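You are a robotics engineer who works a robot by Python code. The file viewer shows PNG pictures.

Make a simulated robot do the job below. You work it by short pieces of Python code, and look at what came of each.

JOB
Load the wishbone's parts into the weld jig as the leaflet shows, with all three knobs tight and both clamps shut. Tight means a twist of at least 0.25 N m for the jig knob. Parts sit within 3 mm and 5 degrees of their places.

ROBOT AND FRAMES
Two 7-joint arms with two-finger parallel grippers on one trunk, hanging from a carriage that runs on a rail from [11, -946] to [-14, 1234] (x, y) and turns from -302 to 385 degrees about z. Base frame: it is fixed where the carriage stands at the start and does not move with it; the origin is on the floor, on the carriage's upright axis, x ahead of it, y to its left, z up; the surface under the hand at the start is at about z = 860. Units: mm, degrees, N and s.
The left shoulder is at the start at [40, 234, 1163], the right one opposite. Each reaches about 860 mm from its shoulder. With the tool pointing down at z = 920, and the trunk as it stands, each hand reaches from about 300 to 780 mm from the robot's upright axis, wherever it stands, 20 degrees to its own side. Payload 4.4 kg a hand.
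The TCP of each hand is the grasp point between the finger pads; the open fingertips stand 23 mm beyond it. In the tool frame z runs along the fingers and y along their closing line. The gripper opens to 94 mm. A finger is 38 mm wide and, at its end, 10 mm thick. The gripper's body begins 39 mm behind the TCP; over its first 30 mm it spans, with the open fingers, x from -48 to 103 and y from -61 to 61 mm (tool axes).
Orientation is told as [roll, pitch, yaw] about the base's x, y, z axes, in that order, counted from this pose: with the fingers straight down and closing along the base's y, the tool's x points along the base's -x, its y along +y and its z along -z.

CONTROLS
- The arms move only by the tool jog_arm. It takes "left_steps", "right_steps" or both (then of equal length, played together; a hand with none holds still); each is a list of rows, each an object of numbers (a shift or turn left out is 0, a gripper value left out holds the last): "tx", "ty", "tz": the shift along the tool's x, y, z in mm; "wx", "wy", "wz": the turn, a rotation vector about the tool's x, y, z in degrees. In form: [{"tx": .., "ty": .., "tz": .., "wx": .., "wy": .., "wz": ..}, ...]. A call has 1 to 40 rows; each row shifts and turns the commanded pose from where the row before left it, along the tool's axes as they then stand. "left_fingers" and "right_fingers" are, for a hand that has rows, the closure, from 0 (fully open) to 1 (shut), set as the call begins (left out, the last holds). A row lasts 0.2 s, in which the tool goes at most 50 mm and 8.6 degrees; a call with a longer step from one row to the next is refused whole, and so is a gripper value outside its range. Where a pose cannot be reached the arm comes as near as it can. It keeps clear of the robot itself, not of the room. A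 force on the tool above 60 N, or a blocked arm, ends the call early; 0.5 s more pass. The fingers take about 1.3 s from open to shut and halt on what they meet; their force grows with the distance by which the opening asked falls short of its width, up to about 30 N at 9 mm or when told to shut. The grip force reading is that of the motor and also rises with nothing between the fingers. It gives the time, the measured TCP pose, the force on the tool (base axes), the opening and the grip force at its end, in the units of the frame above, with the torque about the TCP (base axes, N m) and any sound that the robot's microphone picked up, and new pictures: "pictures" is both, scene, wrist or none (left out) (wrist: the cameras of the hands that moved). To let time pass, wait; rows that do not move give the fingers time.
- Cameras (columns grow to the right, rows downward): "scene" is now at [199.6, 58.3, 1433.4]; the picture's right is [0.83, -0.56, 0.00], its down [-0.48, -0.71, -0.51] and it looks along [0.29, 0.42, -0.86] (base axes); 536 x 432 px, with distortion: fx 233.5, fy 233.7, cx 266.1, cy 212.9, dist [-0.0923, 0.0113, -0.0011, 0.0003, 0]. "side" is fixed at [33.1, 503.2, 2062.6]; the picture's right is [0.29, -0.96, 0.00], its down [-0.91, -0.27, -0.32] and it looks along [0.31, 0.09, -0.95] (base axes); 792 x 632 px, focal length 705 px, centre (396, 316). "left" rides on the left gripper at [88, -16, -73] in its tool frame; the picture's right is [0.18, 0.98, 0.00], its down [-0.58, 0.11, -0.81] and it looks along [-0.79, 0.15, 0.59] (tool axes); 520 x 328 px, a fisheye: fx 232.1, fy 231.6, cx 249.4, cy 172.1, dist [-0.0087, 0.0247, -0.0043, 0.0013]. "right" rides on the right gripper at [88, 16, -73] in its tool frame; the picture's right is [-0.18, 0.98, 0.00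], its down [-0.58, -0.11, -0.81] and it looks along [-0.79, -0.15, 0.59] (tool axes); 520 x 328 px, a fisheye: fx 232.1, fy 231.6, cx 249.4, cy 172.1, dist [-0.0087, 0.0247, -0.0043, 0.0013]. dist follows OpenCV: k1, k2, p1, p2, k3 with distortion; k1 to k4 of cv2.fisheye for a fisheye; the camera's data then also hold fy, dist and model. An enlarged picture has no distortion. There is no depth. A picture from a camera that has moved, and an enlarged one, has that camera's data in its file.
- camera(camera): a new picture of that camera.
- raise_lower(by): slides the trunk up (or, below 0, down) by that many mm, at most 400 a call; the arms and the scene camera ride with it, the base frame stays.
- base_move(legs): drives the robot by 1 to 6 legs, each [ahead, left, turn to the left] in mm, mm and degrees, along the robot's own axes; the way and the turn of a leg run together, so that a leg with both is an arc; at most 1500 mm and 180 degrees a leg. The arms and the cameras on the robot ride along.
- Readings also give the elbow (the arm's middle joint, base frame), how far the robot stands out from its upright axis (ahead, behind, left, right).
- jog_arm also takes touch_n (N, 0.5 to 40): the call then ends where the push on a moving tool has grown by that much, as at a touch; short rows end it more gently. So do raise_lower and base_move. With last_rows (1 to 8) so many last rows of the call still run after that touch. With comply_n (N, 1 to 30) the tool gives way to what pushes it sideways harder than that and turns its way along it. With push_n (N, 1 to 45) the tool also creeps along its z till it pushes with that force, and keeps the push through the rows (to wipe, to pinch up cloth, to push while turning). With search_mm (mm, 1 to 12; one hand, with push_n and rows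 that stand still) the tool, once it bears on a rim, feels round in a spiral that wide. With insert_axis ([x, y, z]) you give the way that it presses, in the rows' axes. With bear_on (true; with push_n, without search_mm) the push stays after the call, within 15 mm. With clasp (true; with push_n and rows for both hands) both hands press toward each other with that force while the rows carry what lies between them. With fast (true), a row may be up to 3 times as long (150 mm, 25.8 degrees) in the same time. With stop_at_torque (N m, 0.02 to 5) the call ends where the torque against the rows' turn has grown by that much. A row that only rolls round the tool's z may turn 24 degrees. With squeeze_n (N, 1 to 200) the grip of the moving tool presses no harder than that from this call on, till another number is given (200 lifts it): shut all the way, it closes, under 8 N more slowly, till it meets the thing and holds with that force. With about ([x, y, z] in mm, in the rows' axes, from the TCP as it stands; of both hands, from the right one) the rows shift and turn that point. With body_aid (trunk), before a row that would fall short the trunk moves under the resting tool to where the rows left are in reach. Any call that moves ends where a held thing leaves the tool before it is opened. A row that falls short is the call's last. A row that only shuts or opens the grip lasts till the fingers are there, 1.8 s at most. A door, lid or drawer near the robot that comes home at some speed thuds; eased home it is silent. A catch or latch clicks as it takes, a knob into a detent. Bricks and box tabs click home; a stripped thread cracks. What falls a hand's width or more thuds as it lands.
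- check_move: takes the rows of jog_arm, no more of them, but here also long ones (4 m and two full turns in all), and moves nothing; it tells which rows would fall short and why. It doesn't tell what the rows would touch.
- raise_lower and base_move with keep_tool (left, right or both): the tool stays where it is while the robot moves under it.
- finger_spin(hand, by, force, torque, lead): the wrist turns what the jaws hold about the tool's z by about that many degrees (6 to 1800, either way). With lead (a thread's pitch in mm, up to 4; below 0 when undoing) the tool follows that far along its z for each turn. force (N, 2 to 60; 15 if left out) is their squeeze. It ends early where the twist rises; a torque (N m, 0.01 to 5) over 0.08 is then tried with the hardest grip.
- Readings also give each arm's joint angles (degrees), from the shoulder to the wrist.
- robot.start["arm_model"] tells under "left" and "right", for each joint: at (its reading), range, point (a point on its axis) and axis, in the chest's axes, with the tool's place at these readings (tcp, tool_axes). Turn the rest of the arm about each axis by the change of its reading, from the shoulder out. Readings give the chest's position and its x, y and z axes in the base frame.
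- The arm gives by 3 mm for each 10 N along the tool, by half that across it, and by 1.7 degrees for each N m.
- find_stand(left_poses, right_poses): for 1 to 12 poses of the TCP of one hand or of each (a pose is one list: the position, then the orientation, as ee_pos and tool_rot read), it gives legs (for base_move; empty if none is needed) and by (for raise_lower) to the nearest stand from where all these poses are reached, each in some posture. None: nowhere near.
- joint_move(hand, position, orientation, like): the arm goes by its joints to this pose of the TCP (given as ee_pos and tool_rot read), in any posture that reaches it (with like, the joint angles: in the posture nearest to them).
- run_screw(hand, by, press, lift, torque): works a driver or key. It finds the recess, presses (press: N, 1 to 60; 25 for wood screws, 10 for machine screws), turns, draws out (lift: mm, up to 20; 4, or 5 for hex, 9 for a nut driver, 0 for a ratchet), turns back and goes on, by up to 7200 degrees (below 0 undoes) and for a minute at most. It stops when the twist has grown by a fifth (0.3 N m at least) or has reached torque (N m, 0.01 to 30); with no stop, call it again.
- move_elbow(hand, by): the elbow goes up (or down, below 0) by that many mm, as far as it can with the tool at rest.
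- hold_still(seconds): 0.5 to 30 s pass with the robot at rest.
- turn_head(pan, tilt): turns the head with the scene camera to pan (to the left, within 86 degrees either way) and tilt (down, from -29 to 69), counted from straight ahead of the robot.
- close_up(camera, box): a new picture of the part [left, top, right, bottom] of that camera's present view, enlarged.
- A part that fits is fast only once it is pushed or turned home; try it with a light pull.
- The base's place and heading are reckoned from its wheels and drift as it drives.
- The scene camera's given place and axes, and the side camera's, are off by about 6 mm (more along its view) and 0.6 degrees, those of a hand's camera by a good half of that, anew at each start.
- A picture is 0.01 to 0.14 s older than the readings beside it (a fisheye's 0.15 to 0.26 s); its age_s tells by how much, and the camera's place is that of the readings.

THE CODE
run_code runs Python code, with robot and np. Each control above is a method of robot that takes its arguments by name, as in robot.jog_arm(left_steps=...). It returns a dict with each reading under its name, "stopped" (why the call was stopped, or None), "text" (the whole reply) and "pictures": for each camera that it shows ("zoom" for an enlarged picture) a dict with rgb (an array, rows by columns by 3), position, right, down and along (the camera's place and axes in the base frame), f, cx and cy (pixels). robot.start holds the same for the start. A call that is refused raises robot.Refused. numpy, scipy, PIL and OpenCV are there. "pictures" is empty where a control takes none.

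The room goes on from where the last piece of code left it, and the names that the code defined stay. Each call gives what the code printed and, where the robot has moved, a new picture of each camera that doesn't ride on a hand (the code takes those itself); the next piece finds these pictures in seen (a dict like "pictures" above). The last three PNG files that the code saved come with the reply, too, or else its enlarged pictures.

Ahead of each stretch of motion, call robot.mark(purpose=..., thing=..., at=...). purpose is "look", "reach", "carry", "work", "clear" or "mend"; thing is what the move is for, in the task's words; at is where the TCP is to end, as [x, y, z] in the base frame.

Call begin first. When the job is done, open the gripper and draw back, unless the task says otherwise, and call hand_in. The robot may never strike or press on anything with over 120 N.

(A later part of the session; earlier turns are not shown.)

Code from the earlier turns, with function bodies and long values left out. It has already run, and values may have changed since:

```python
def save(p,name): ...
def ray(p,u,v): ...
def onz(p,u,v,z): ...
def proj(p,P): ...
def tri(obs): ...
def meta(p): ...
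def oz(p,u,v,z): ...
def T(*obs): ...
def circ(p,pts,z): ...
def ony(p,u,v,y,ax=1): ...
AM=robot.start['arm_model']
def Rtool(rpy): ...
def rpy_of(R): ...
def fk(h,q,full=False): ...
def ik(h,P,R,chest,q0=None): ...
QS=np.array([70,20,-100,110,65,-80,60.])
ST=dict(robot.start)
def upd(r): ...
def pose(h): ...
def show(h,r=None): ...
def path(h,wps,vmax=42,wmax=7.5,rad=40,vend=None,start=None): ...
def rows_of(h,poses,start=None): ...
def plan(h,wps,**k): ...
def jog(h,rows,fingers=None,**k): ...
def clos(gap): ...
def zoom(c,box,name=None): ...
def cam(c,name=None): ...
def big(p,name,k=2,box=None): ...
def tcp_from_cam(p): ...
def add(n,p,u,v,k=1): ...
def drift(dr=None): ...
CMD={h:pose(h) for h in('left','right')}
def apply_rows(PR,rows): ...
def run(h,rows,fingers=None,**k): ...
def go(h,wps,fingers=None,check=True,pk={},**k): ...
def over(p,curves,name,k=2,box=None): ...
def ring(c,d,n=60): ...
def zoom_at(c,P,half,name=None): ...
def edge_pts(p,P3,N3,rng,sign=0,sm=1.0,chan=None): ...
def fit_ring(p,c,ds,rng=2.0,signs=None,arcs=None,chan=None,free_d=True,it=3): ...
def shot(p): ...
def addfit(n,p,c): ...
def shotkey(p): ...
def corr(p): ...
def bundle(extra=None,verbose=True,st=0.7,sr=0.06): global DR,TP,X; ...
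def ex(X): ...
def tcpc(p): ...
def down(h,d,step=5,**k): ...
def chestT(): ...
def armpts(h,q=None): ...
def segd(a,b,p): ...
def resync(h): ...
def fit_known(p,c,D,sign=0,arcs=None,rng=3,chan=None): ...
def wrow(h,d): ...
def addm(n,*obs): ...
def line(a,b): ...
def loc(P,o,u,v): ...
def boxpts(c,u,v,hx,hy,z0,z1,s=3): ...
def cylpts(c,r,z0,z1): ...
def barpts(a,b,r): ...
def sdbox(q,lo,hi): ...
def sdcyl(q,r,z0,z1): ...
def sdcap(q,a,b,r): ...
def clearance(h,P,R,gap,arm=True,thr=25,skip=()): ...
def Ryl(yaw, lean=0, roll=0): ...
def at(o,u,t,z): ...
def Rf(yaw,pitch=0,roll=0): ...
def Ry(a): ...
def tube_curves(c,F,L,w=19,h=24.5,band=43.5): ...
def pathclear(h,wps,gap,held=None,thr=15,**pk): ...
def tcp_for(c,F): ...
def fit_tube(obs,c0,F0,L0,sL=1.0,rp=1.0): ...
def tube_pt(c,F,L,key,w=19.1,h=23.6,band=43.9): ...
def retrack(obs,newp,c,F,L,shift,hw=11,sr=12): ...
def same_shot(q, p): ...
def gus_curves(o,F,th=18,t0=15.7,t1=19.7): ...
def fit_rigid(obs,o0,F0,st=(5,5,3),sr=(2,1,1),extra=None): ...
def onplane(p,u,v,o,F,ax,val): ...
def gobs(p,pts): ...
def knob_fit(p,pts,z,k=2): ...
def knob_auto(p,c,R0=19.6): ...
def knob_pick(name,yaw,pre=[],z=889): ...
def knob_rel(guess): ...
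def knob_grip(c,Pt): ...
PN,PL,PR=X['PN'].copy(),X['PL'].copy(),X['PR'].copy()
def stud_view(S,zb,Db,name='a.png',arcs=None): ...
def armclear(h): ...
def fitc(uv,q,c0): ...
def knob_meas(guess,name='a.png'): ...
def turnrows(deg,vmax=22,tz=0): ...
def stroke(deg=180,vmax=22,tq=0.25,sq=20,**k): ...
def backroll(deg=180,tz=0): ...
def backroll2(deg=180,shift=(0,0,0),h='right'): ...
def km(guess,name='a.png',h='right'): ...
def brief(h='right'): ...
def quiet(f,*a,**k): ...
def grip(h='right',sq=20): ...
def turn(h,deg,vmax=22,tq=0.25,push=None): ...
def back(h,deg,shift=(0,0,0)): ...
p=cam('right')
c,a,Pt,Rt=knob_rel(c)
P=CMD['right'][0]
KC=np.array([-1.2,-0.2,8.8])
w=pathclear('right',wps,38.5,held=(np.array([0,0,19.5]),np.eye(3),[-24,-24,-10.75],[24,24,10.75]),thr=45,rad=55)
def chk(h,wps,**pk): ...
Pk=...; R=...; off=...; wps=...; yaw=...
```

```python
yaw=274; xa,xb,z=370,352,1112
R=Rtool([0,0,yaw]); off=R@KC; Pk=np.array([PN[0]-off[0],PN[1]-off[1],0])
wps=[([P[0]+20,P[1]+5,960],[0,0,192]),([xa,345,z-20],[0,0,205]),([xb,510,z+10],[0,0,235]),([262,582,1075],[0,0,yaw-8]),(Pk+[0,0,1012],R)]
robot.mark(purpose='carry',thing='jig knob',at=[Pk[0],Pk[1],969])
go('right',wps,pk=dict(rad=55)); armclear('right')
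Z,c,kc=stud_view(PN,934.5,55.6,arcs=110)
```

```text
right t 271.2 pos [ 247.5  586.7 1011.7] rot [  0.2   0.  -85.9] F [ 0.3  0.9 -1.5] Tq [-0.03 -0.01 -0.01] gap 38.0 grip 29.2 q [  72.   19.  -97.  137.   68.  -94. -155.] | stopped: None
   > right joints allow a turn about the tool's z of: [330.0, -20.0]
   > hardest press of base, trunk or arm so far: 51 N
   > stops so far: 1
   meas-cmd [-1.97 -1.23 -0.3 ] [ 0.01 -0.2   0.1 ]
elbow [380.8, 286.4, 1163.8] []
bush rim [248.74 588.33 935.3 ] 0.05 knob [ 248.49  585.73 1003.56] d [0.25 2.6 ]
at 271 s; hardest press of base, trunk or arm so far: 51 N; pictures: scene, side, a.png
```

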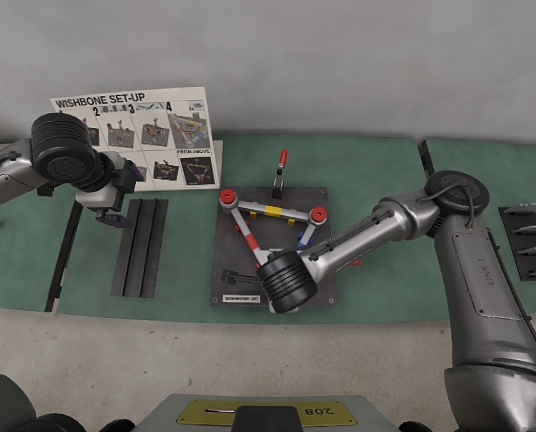

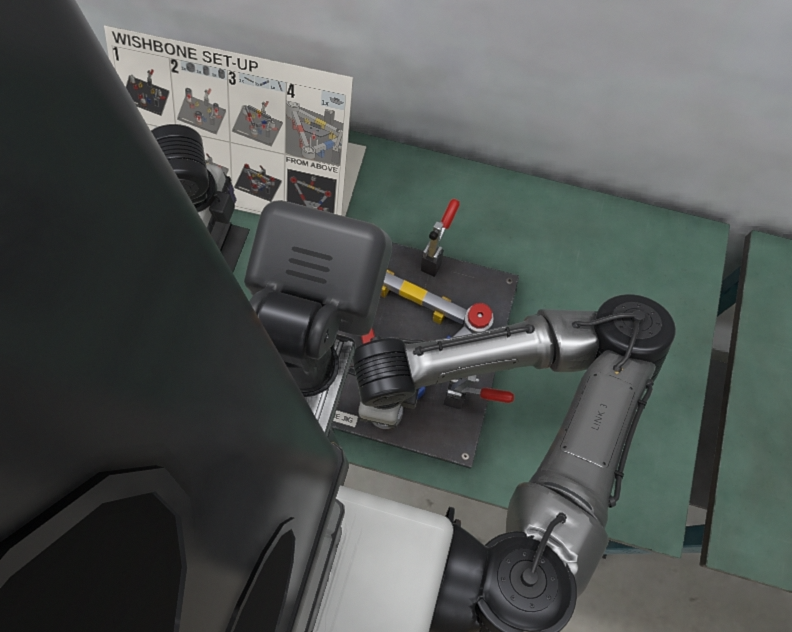

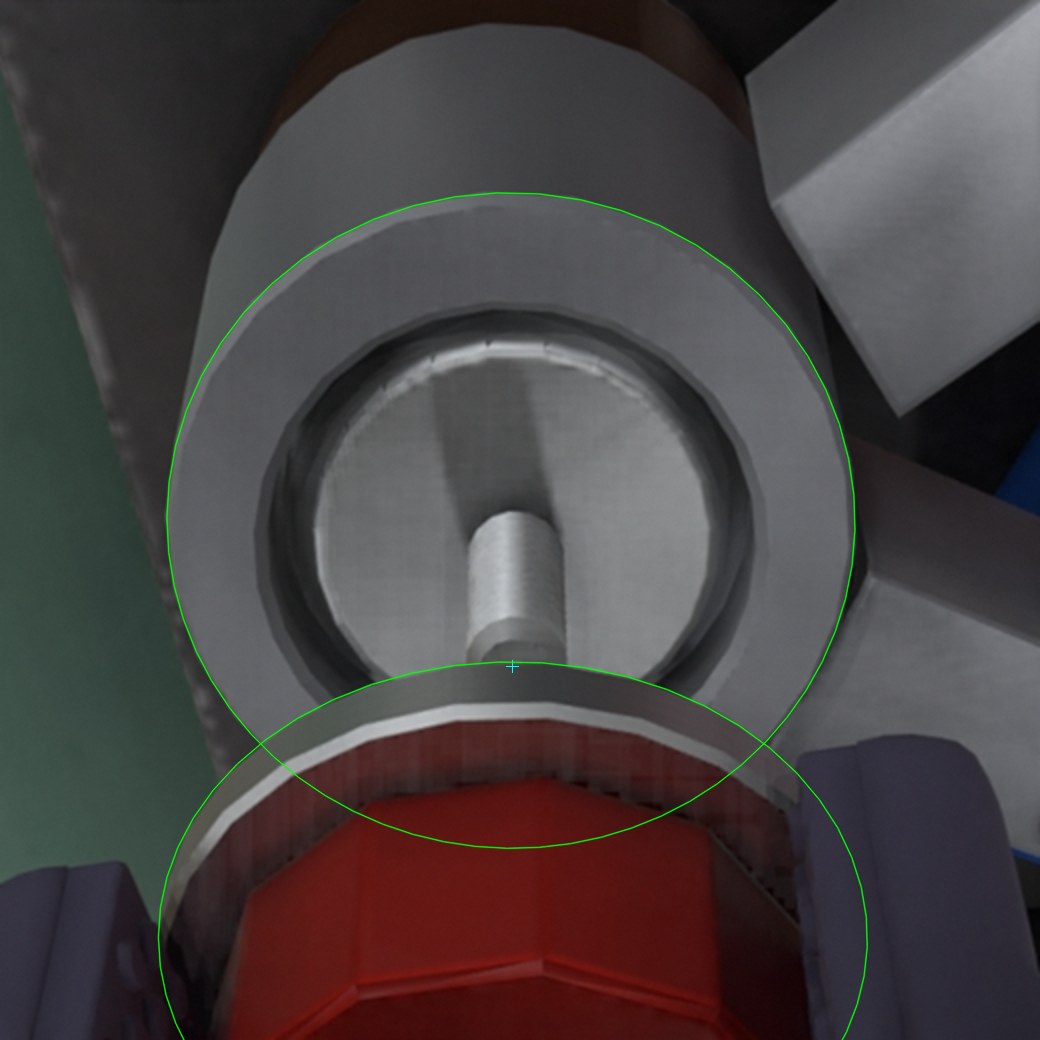

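```python
Pt,Rt=tcp_from_cam(Z); P,R=CMD['right']; d=np.array([0.55,2.1]); dz=983.3-Pt[2]
go('right',[(P+[d[0],d[1],dz*0.6],R),(P+[d[0],d[1],dz],R)],pk=dict(vmax=16)); armclear('right')
Z,c,kc=stud_view(PN,934.5,55.6,arcs=75)
q=corr(Z); o=q['position']; cc=o+(c-o)*(934.7-o[2])/(c[2]-o[2]); print(cc-kc)
```

```text
right t 272.6 pos [246.9 588.8 984.5] rot [  0.2   0.  -85.9] F [ 0.4 -0.7 -1.5] Tq [-0.03  0.    0.  ] gap 38.0 grip 29.7 q [  69.   19. -100.  135.   64.  -92. -156.] | stopped: None
   > right joints allow a turn about the tool's z of: [340.0, -20.0]
   > hardest press of base, trunk or arm so far: 51 N
   > stops so far: 1
   meas-cmd [-3.12 -1.23  1.56] [ 0.01 -0.2   0.1 ]
elbow [374.9, 288.7, 1149.6] [('c2arm', array([ 55.,  58., 150.]))]
bush rim [248.69 587.25 936.43] 0.04 knob [248.22 587.39 975.52] d [ 0.47 -0.15]
[  0.33  -1.43 -40.82]
at 273 s; hardest press of base, trunk or arm so far: 51 N; pictures: scene, side, a.png
```

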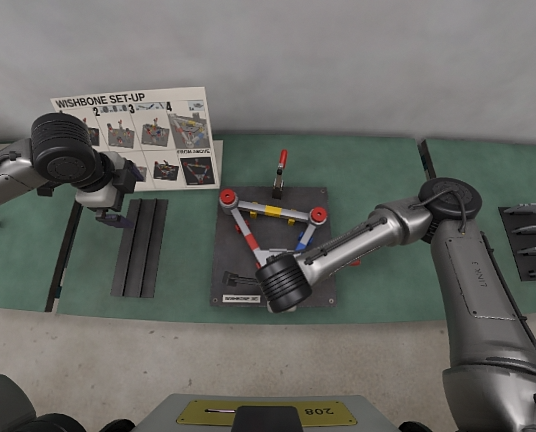

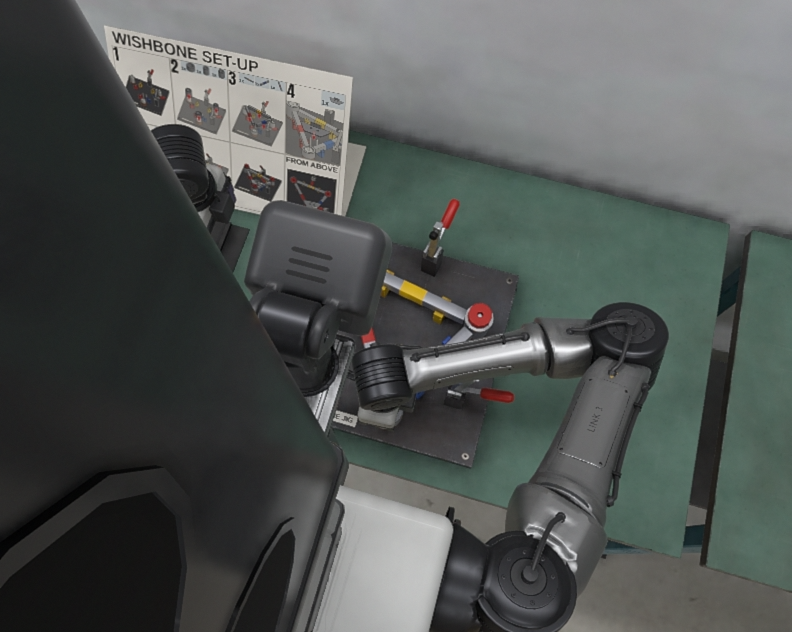

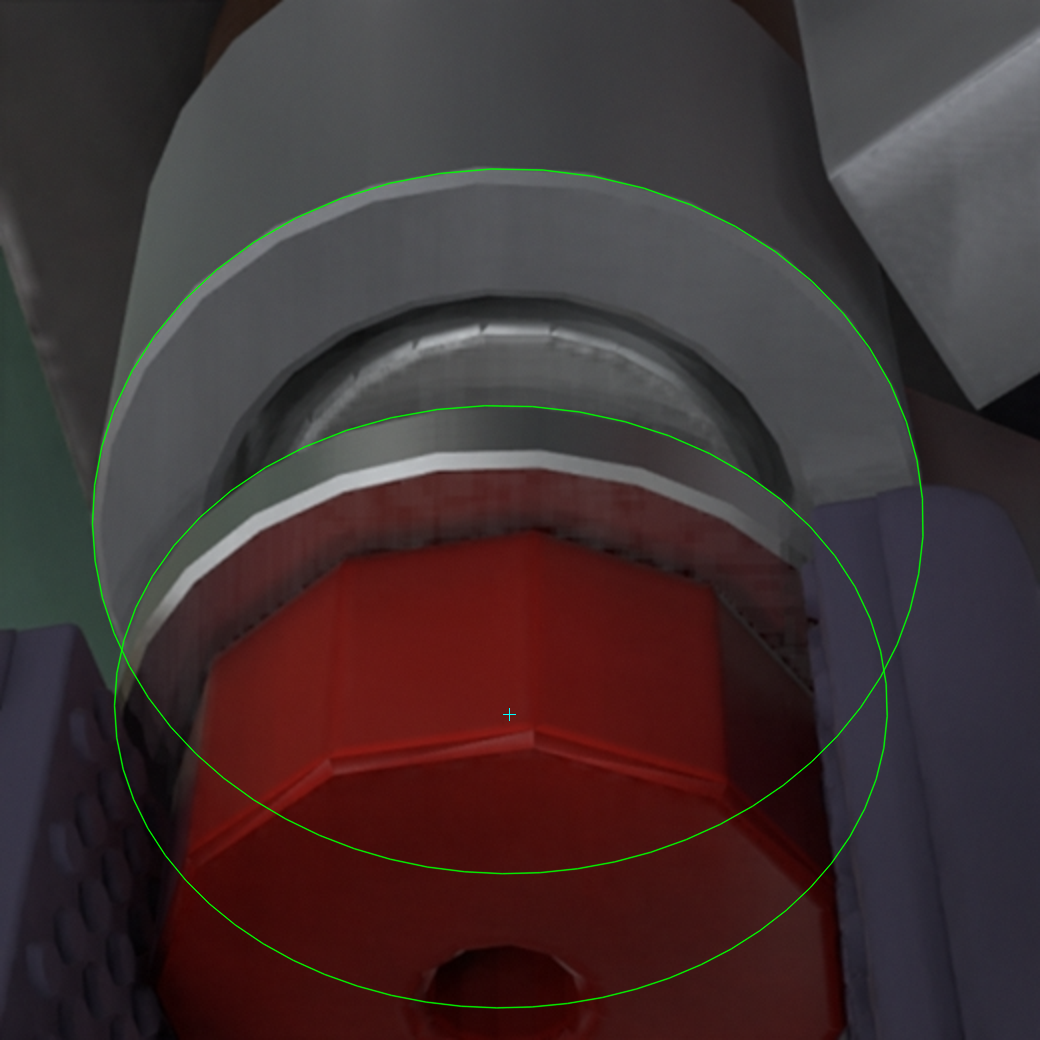

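```python
r=upd(robot.move_elbow(hand='right',by=55)); show('right'); armclear('right'); resync('right')
Z,c,kc=stud_view(PN,934.5,55.6,arcs=75)
q=corr(Z); o=q['position']; cc=o+(c-o)*(934.7-o[2])/(c[2]-o[2]); print(cc-kc)
```

```text
right t 273.4 pos [247.2 589.  984.3] rot [  0.4   0.2 -85.8] F [ 0.4  0.3 -2. ] Tq [-0.03  0.01  0.02] gap 38.0 grip 30.0 q [  77.   17. -108.  135.   66.  -84. -152.] | stopped: None
   > hardest press of base, trunk or arm so far: 51 N
   > stops so far: 1
elbow [392.5, 301.9, 1194.8] []
bush rim [248.44 587.53 937.06] 0.04 knob [248.38 587.61 975.39] d [ 0.06 -0.07]
[ -0.14  -1.84 -40.69]
at 273 s; hardest press of base, trunk or arm so far: 51 N; pictures: scene, side, a.png
```

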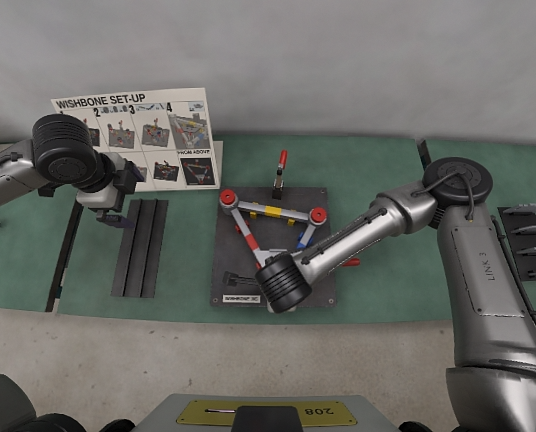

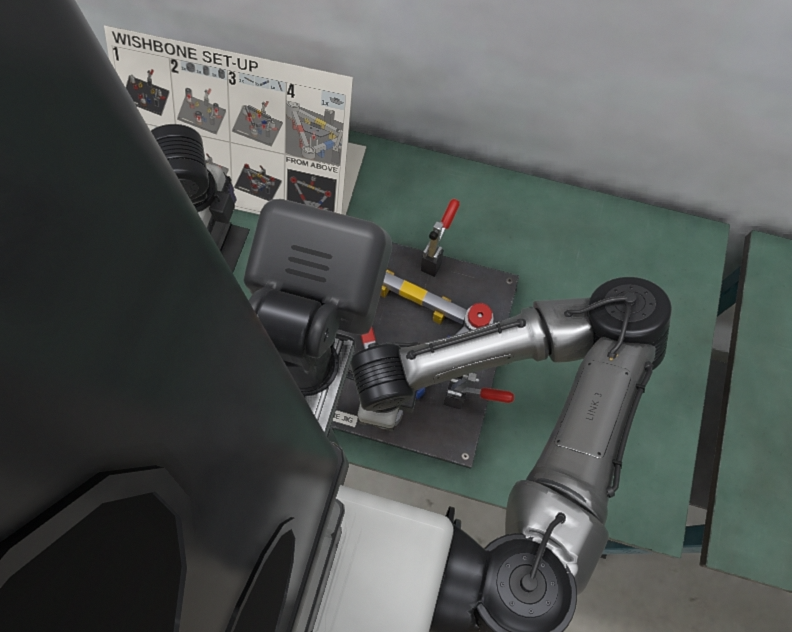

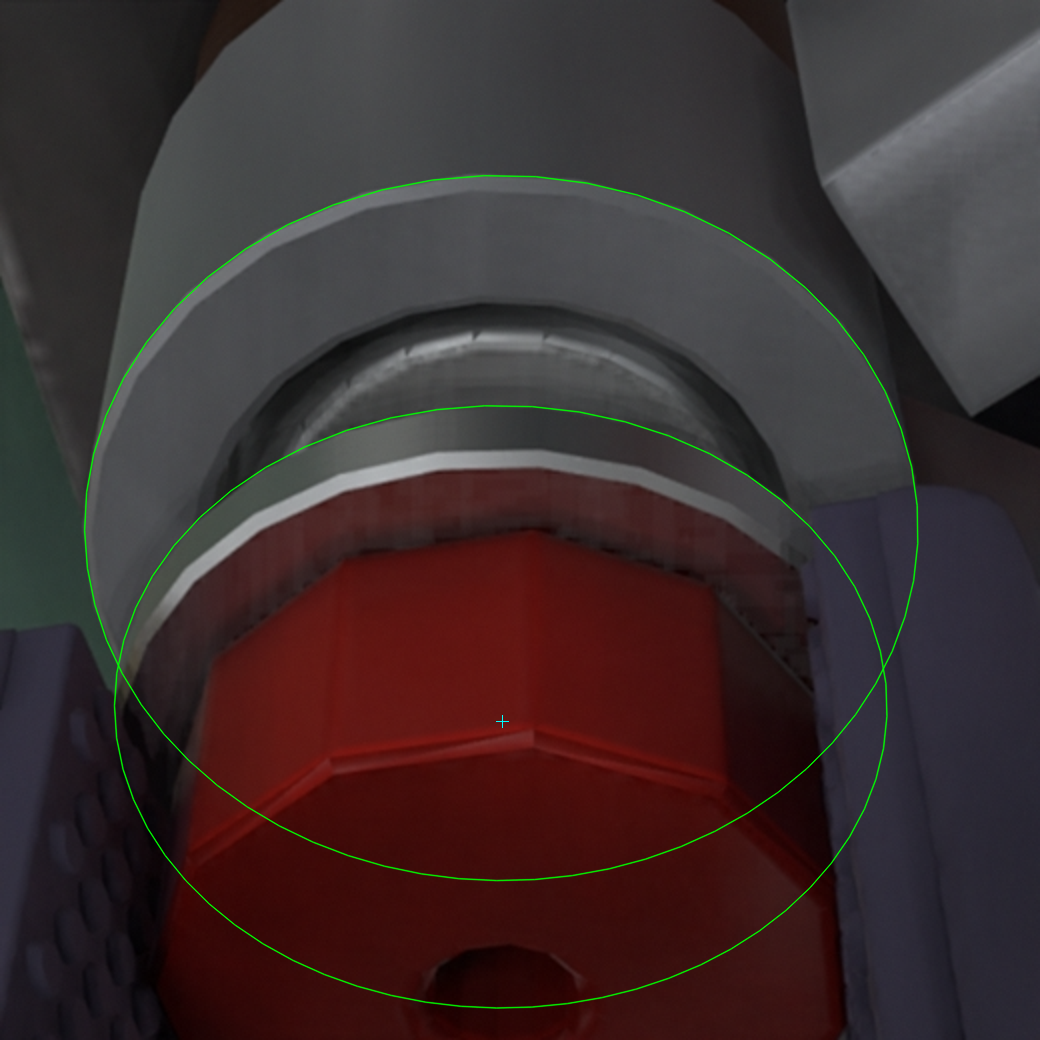

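```python
r=run('right',[wrow('right',[0.3,-0.9,-2])]+[wrow('right',[0,0,-2])]*9,touch_n=5); armclear('right')
p=cam('right'); Pt,Rt=tcp_from_cam(p); print('knob bottom',Pt+Rt@(KC+[0,0,21.5]))
Z,c,kc=stud_view(PN,934.5,55.6,arcs=60)
```

```text
right t 274.9 pos [248.2 589.3 977.5] rot [  0.3   0.  -85.8] F [-0.4 -1.9 -2.5] Tq [-0.05  0.    0.01] gap 38.0 grip 29.8 q [  77.   17. -109.  134.   65.  -84. -153.] | stopped: stopped in row 5 (right hand): the force on the tool changed by as much as was asked; the commanded pose now lies on the row's line, as far along as the tool got
   > right joints allow a turn about the tool's z of: [340.0, -60.0]
   > hardest press of base, trunk or arm so far: 51 N
   > stops so far: 1
   > stopped in row 5 (right hand): the force on the tool changed by as much as was asked; the commanded pose now lies on the row's line, as far along as the tool got
elbow [390.2, 301.5, 1191.5] []
knob bottom [249.47 587.07 946.71]
bush rim [249.24 587.78 935.31] 0.04 knob [249.35 587.11 968.21] d [-0.11  0.67]
at 275 s; hardest press of base, trunk or arm so far: 51 N; pictures: scene, side, a.png
```

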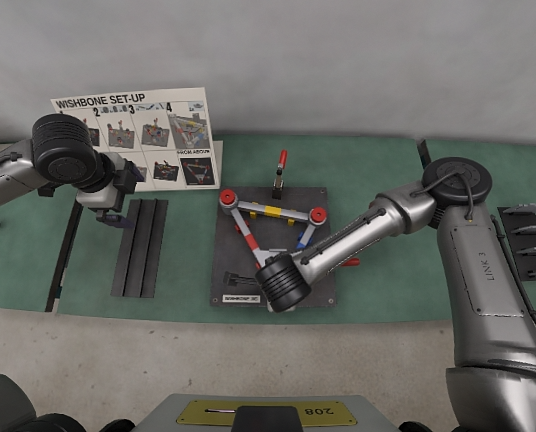

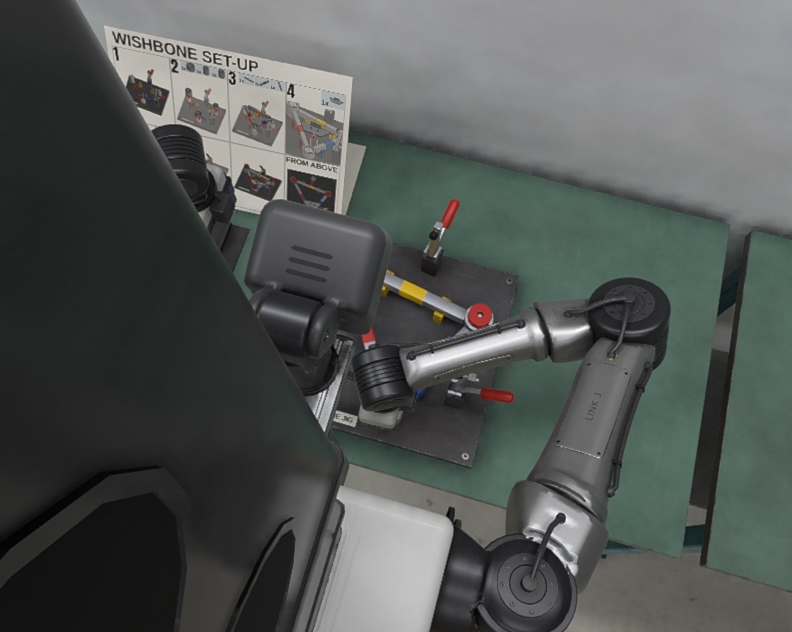

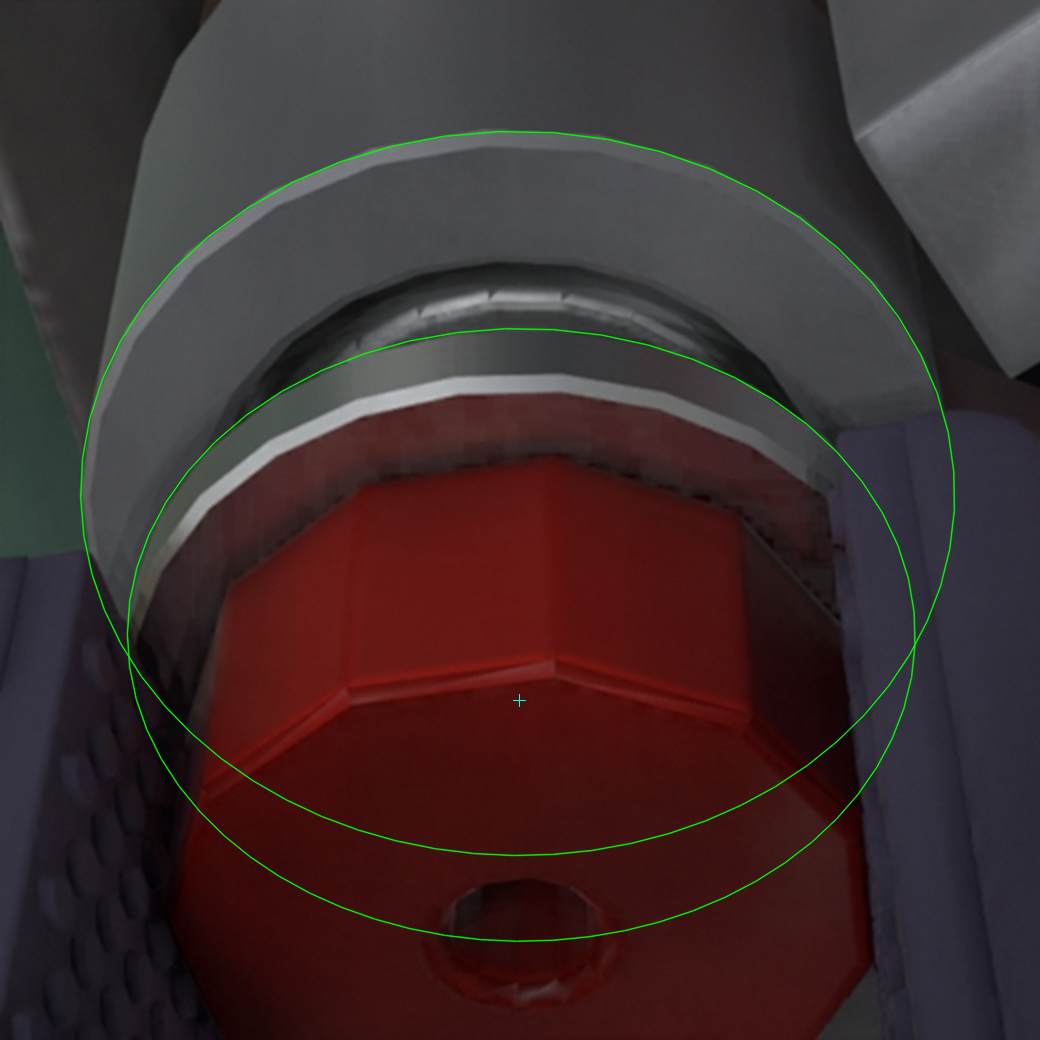

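```python
robot.mark(purpose='work',thing='jig knob',at=[249,587,967])
r=run('right',[{}]*3+turnrows(114,14),push_n=6,stop_at_torque=0.25,about=[float(KC[0]),float(KC[1]),0.0]); armclear('right')
p=cam('right'); Pt,Rt=tcp_from_cam(p); print(Pt+Rt@KC); c,a,Pt,Rt=km(Pt+Rt@KC); print(clearance('right',*pose('right'),38,arm=False,thr=40))
big(p,'b.png')
```

```text
right t 277.7 pos [249.2 587.4 970.4] rot [  0.   -0.1 159.9] F [-1.3 -3.5  6.8] Tq [ 0.01 -0.03 -0.02] gap 38.0 grip 30.1 q [  58.   21.  -93.  134.   58. -100.  -48.] | stopped: None
   > right joints allow a turn about the tool's z of: [230.0, -170.0]
   > hardest press of base, trunk or arm so far: 51 N
   > stops so far: 1
elbow [343.1, 274.0, 1089.6] [('c2arm', array([ 25.,  35., 139.])), ('c2handle', array([ 61.,  34., 109.]))]
[247.87 587.06 960.95]
knob [248.58 586.36 960.95] 39.89 25.3 0.14 rel [-0.37 -0.09 -8.8 ] yaw 159.79917120359255
[('c2arm', 'cam', 24.9), ('PN', 'finger', 11.4), ('btube', 'finger', 18.0), ('rtube', 'finger', 15.4)]
at 278 s; hardest press of base, trunk or arm so far: 51 N; pictures: scene, side, a.png, b.png
```

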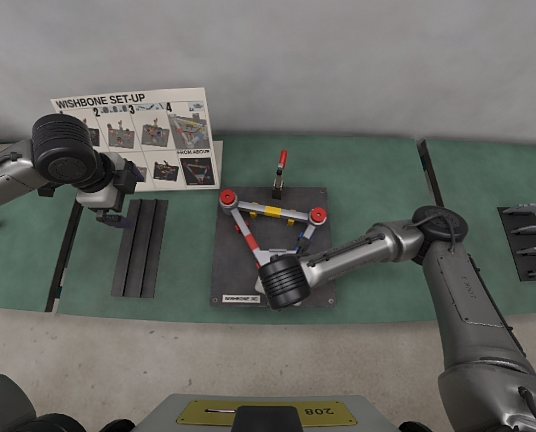

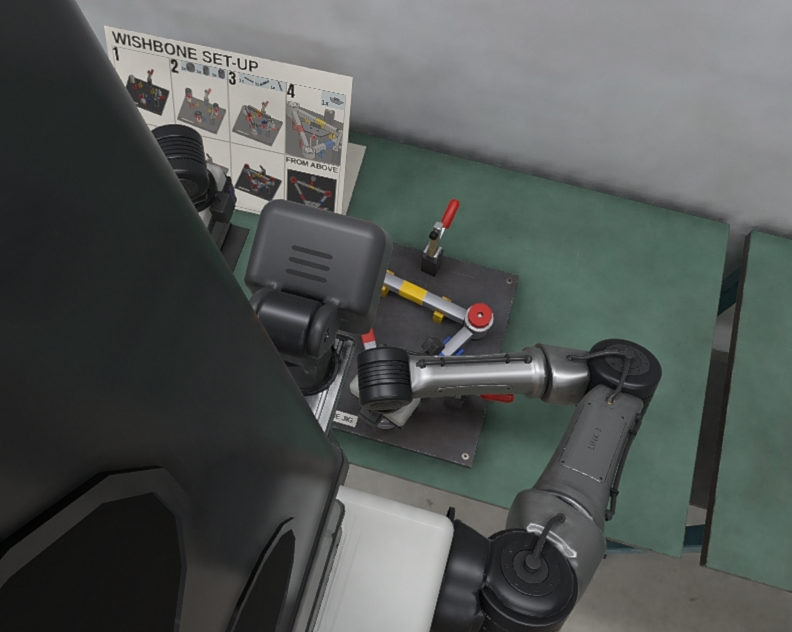

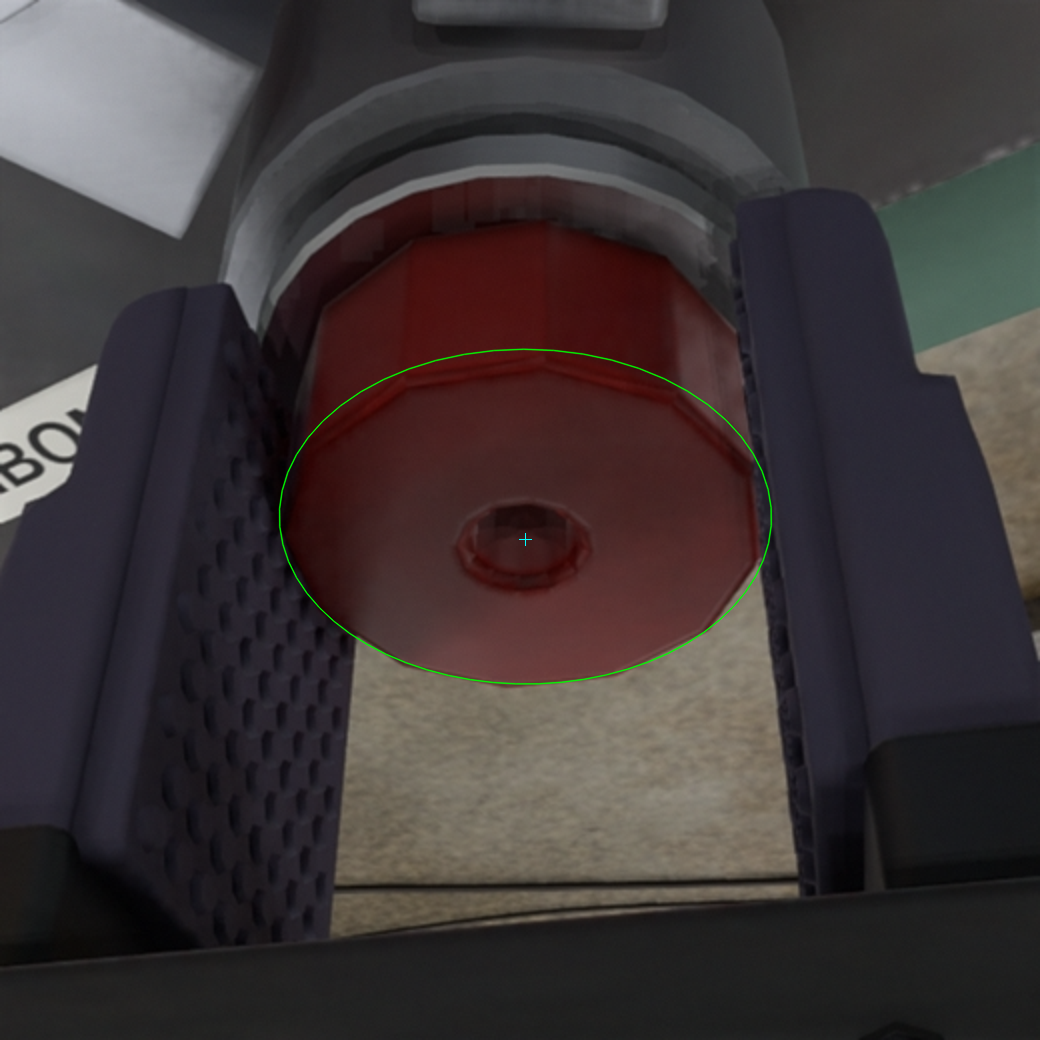

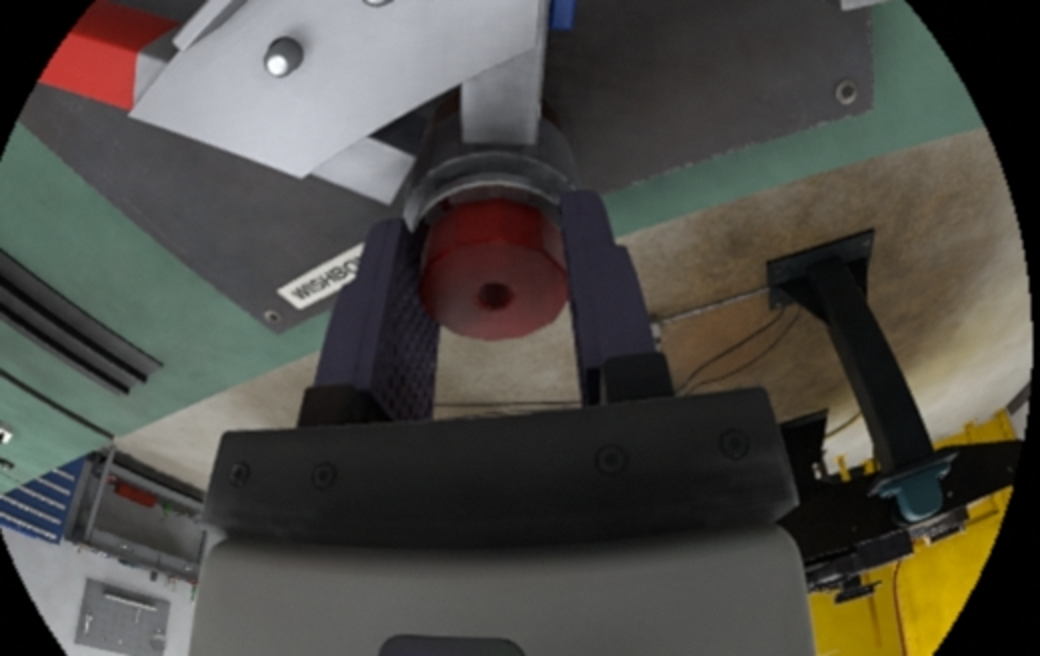

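```python
quiet(run,'right',[{}],fingers=clos(54)); brief()
quiet(run,'right',turnrows(-120)); brief(); armclear('right')
r=upd(robot.raise_lower(by=110,keep_tool='right')); show('right'); armclear('right'); resync('right')
c,a,Pt,Rt=km([249,586.8,961])
```

```text
right t 279.3 pos [249.3, 587.4, 970.4] yaw 159.6 F [-0.6, 0.0, -0.3] Tq [0.02, 0.01, 0.02] gap 54.1 J7 -48.4 elb 1093.6 | None []
  right t 281.4 pos [251.2, 586.2, 968.3] yaw -80.1 F [-0.1, 0.3, 0.1] Tq [0.02, -0.02, -0.02] gap 54.1 J7 -158.0 elb 1196.7 | None []
elbow [393.9, 300.7, 1196.7] []
right t 283.5 pos [249.3 587.8 966.9] rot [  0.4   0.  -80.1] F [-0.7  0.2 -0.6] Tq [0.01 0.   0.01] gap 54.1 grip 0.0 q [  68.   16. -120.  122.   51.  -74. -162.] | stopped: None
   > hardest press of base, trunk or arm so far: 51 N
   > stops so far: 1
elbow [370.2, 305.0, 1238.5] []
knob [248.88 588.44 961.  ] 40.18 24.5 0.11 rel [-1.1   0.65 -6.69] yaw -80.03865462649372
at 284 s; hardest press of base, trunk or arm so far: 51 N; pictures: scene, side, a.png
```

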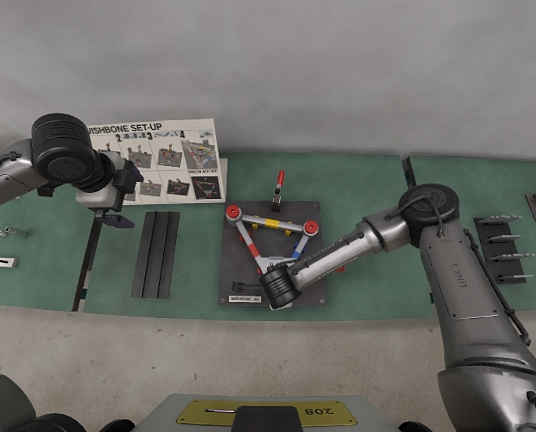

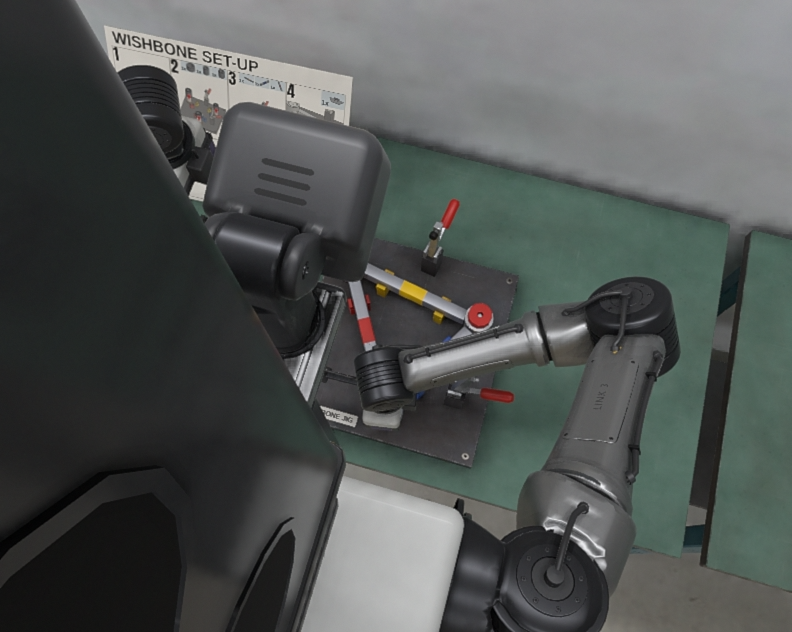

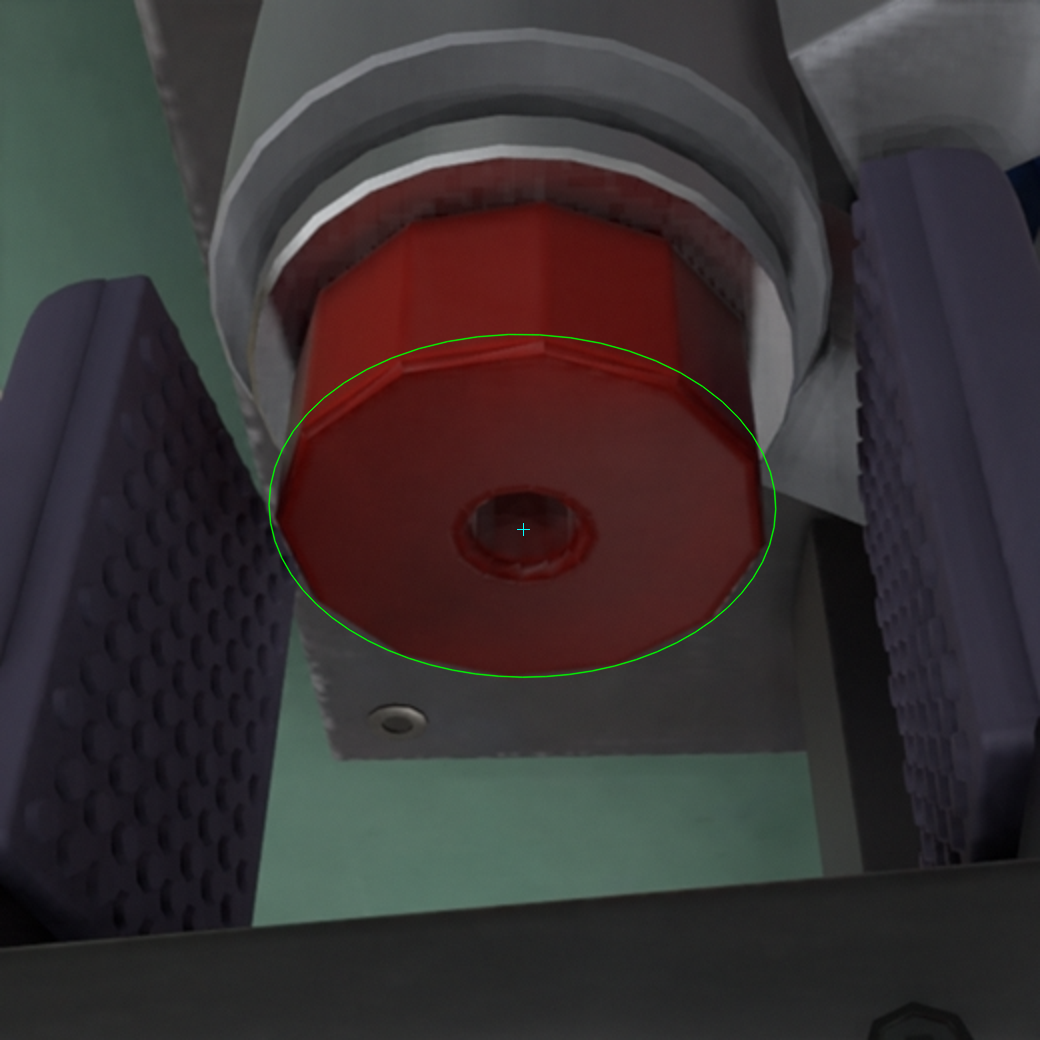

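```python
robot.mark(purpose='work',thing='jig knob',at=[249,587,965])
quiet(run,'right',[wrow('right',[-0.9,0.4,0.8])]+[{}]*4,fingers=1.0,squeeze_n=20); brief(); assert 37<ST['right_finger_gap']<40.2
r=turn('right',120,push=5); armclear('right')
back('right',120,(0,0,1.2)); c,a,Pt,Rt=km([249,586.8,960.2])
def gappx(name='c.png'):
    # distance from the bush's outer rim to the flange's top edge on the camera's side, in mm of height
    Z=zoom_at('right',[249,587,940],45); Pt,Rt=tcp_from_cam(Z); q=corr(Z); yaw=rpy_of(Rt)[2]
    big(Z,name); return Z
Z=gappx()
```

```text
right t 284.8 pos [248.3, 587.7, 969.6] yaw -80.2 F [-0.4, 0.2, 1.5] Tq [-0.02, -0.02, 0.0] gap 38.5 J7 -161.6 elb 1239.4 | None []
  right t 286.9 pos [248.7, 587.4, 969.1] yaw 159.8 F [-1.5, -3.9, 4.5] Tq [-0.02, 0.06, -0.01] gap 38.4 J7 -60.5 elb 1132.0 | None []
elbow [282.5, 262.2, 1132.0] [('c2arm', array([ 46.,  57., 168.])), ('c2handle', array([ 85.,  60., 143.]))]
  right t 290.4 pos [248.2, 587.4, 969.8] yaw -79.8 F [-0.7, 0.3, -0.8] Tq [0.02, 0.0, -0.03] gap 49.4 J7 -161.0 elb 1242.4 | None []
knob [249.21 586.93 960.2 ] 40.81 26.5 0.12 rel [-0.79 -0.92 -9.43] yaw -79.78134169051827
at 290 s; hardest press of base, trunk or arm so far: 51 N; pictures: scene, side, a.png, c.png
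```

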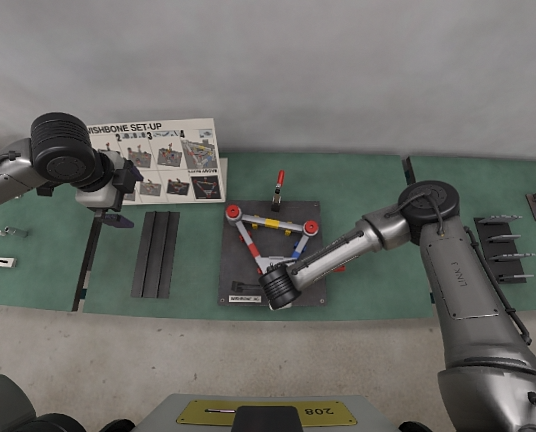

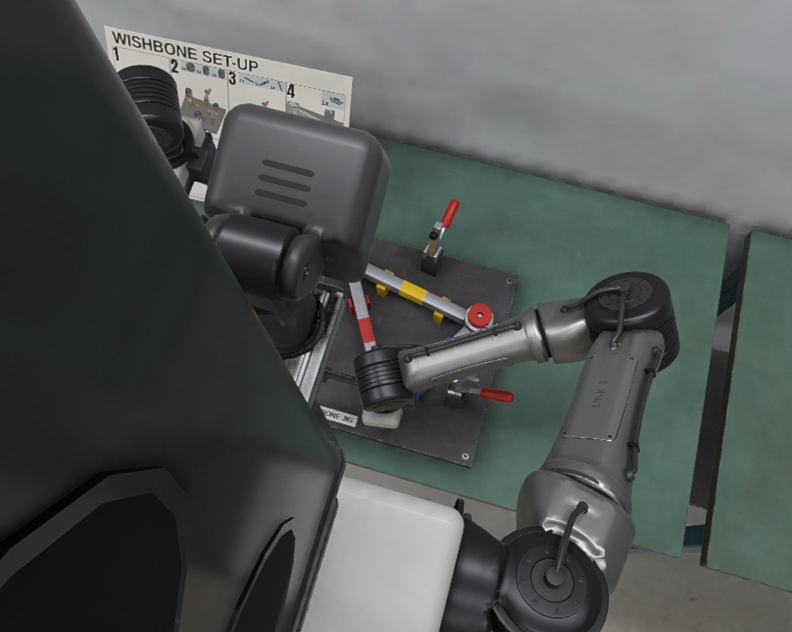

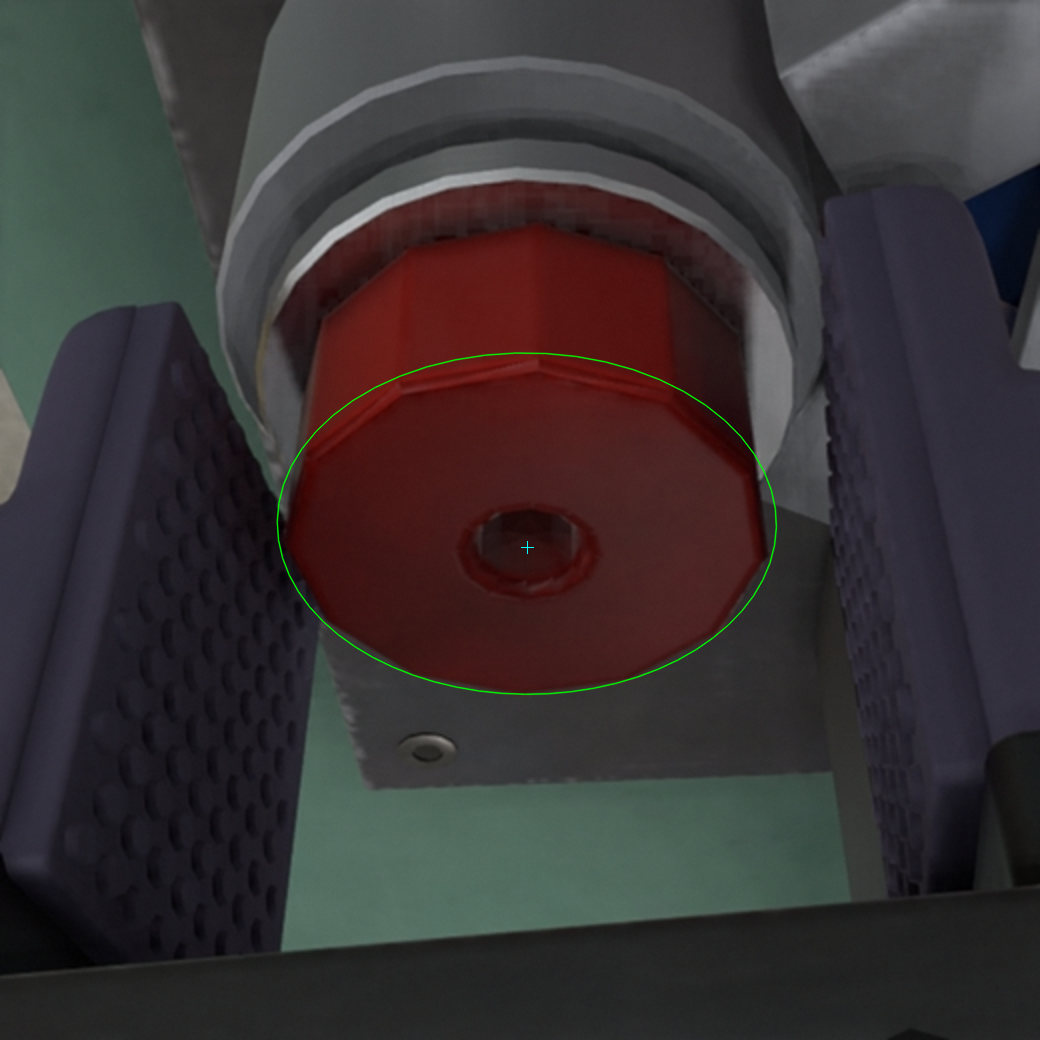

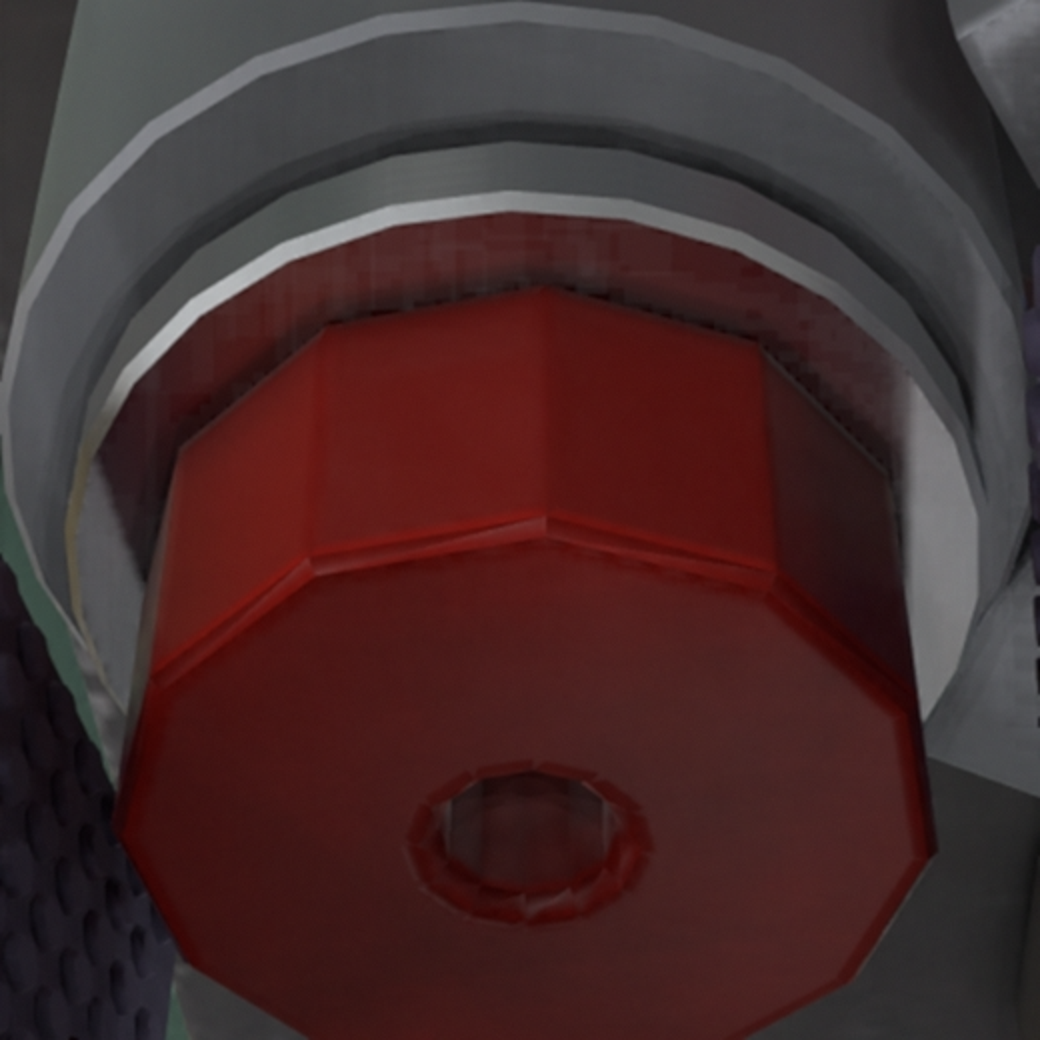

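```python
zk=960.4; rel=np.array([-0.8,-0.9,-9.2])
def cyc(n,vmax=22,push=4):
    global zk,rel
    for i in range(n):
        grip(); r=turn('right',120,vmax=vmax,push=push); armclear('right')
        if r['stopped']: return r
        zk-=0.42
        sh=np.array([0,0,np.clip(0.9+0.7*(8.2+rel[2]),0,2.2)])
        back('right',120,sh); c,a,Pt,Rt=km([249,586.8,zk]); Pm=pose('right')[0]; rel=c-Pt; rel[2]=zk-(Pt[2]+Pm[2])/2
        assert np.linalg.norm(rel[:2])<3 and -11<rel[2]<-5.7, rel
r=cyc(3); print(zk,rel)
```

```text
right t 293.4 pos [249.1, 586.6, 968.4] yaw 160.0 F [-1.4, -0.6, 3.6] Tq [-0.27, 0.03, 0.06] gap 38.3 J7 -59.8 elb 1138.5 | None []
elbow [290.0, 261.8, 1138.5] [('c2arm', array([ 45.,  58., 169.]))]
  right t 296.3 pos [248.0, 586.4, 967.1] yaw -79.6 F [0.2, 0.0, 0.0] Tq [0.01, -0.01, 0.01] gap 49.3 J7 -160.7 elb 1246.8 | None []
knob [249.96 587.53 959.98] 40.44 24.8 0.16 rel [ 0.13 -0.31 -6.74] yaw -79.59986849341568
  right t 299.4 pos [248.4, 585.7, 967.0] yaw 159.9 F [-0.5, -1.6, 2.7] Tq [0.05, -0.03, 0.01] gap 38.4 J7 -58.9 elb 1140.8 | None []
elbow [287.8, 264.6, 1140.8] [('c2arm', array([ 44.,  58., 169.]))]
  right t 302.6 pos [247.5, 587.7, 967.1] yaw -79.9 F [-0.1, -1.2, 1.2] Tq [0.01, -0.03, 0.0] gap 49.3 J7 -159.3 elb 1252.3 | None []
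knob [249.04 586.99 959.56] 40.26 24.4 0.14 rel [-0.3   0.29 -6.85] yaw -80.04373077341879
  right t 305.7 pos [248.4, 585.9, 966.0] yaw 160.2 F [1.5, -2.8, 5.5] Tq [0.06, -0.02, 0.01] gap 38.4 J7 -58.6 elb 1144.8 | None []
elbow [292.4, 263.1, 1144.8] [('c2arm', array([ 45.,  58., 169.]))]
  right t 308.9 pos [247.3, 586.2, 967.2] yaw -79.9 F [-0.6, -0.2, 1.0] Tq [0.0, -0.04, -0.02] gap 49.2 J7 -158.7 elb 1256.9 | None []
knob [248.91 586.44 959.14] 41.01 24.5 0.14 rel [ 0.94 -1.03 -7.86] yaw -79.8588020446805
959.1400000000001 [ 0.94 -1.03 -7.96]
at 309 s; hardest press of base, trunk or arm so far: 51 N; pictures: scene, side, a.png
```

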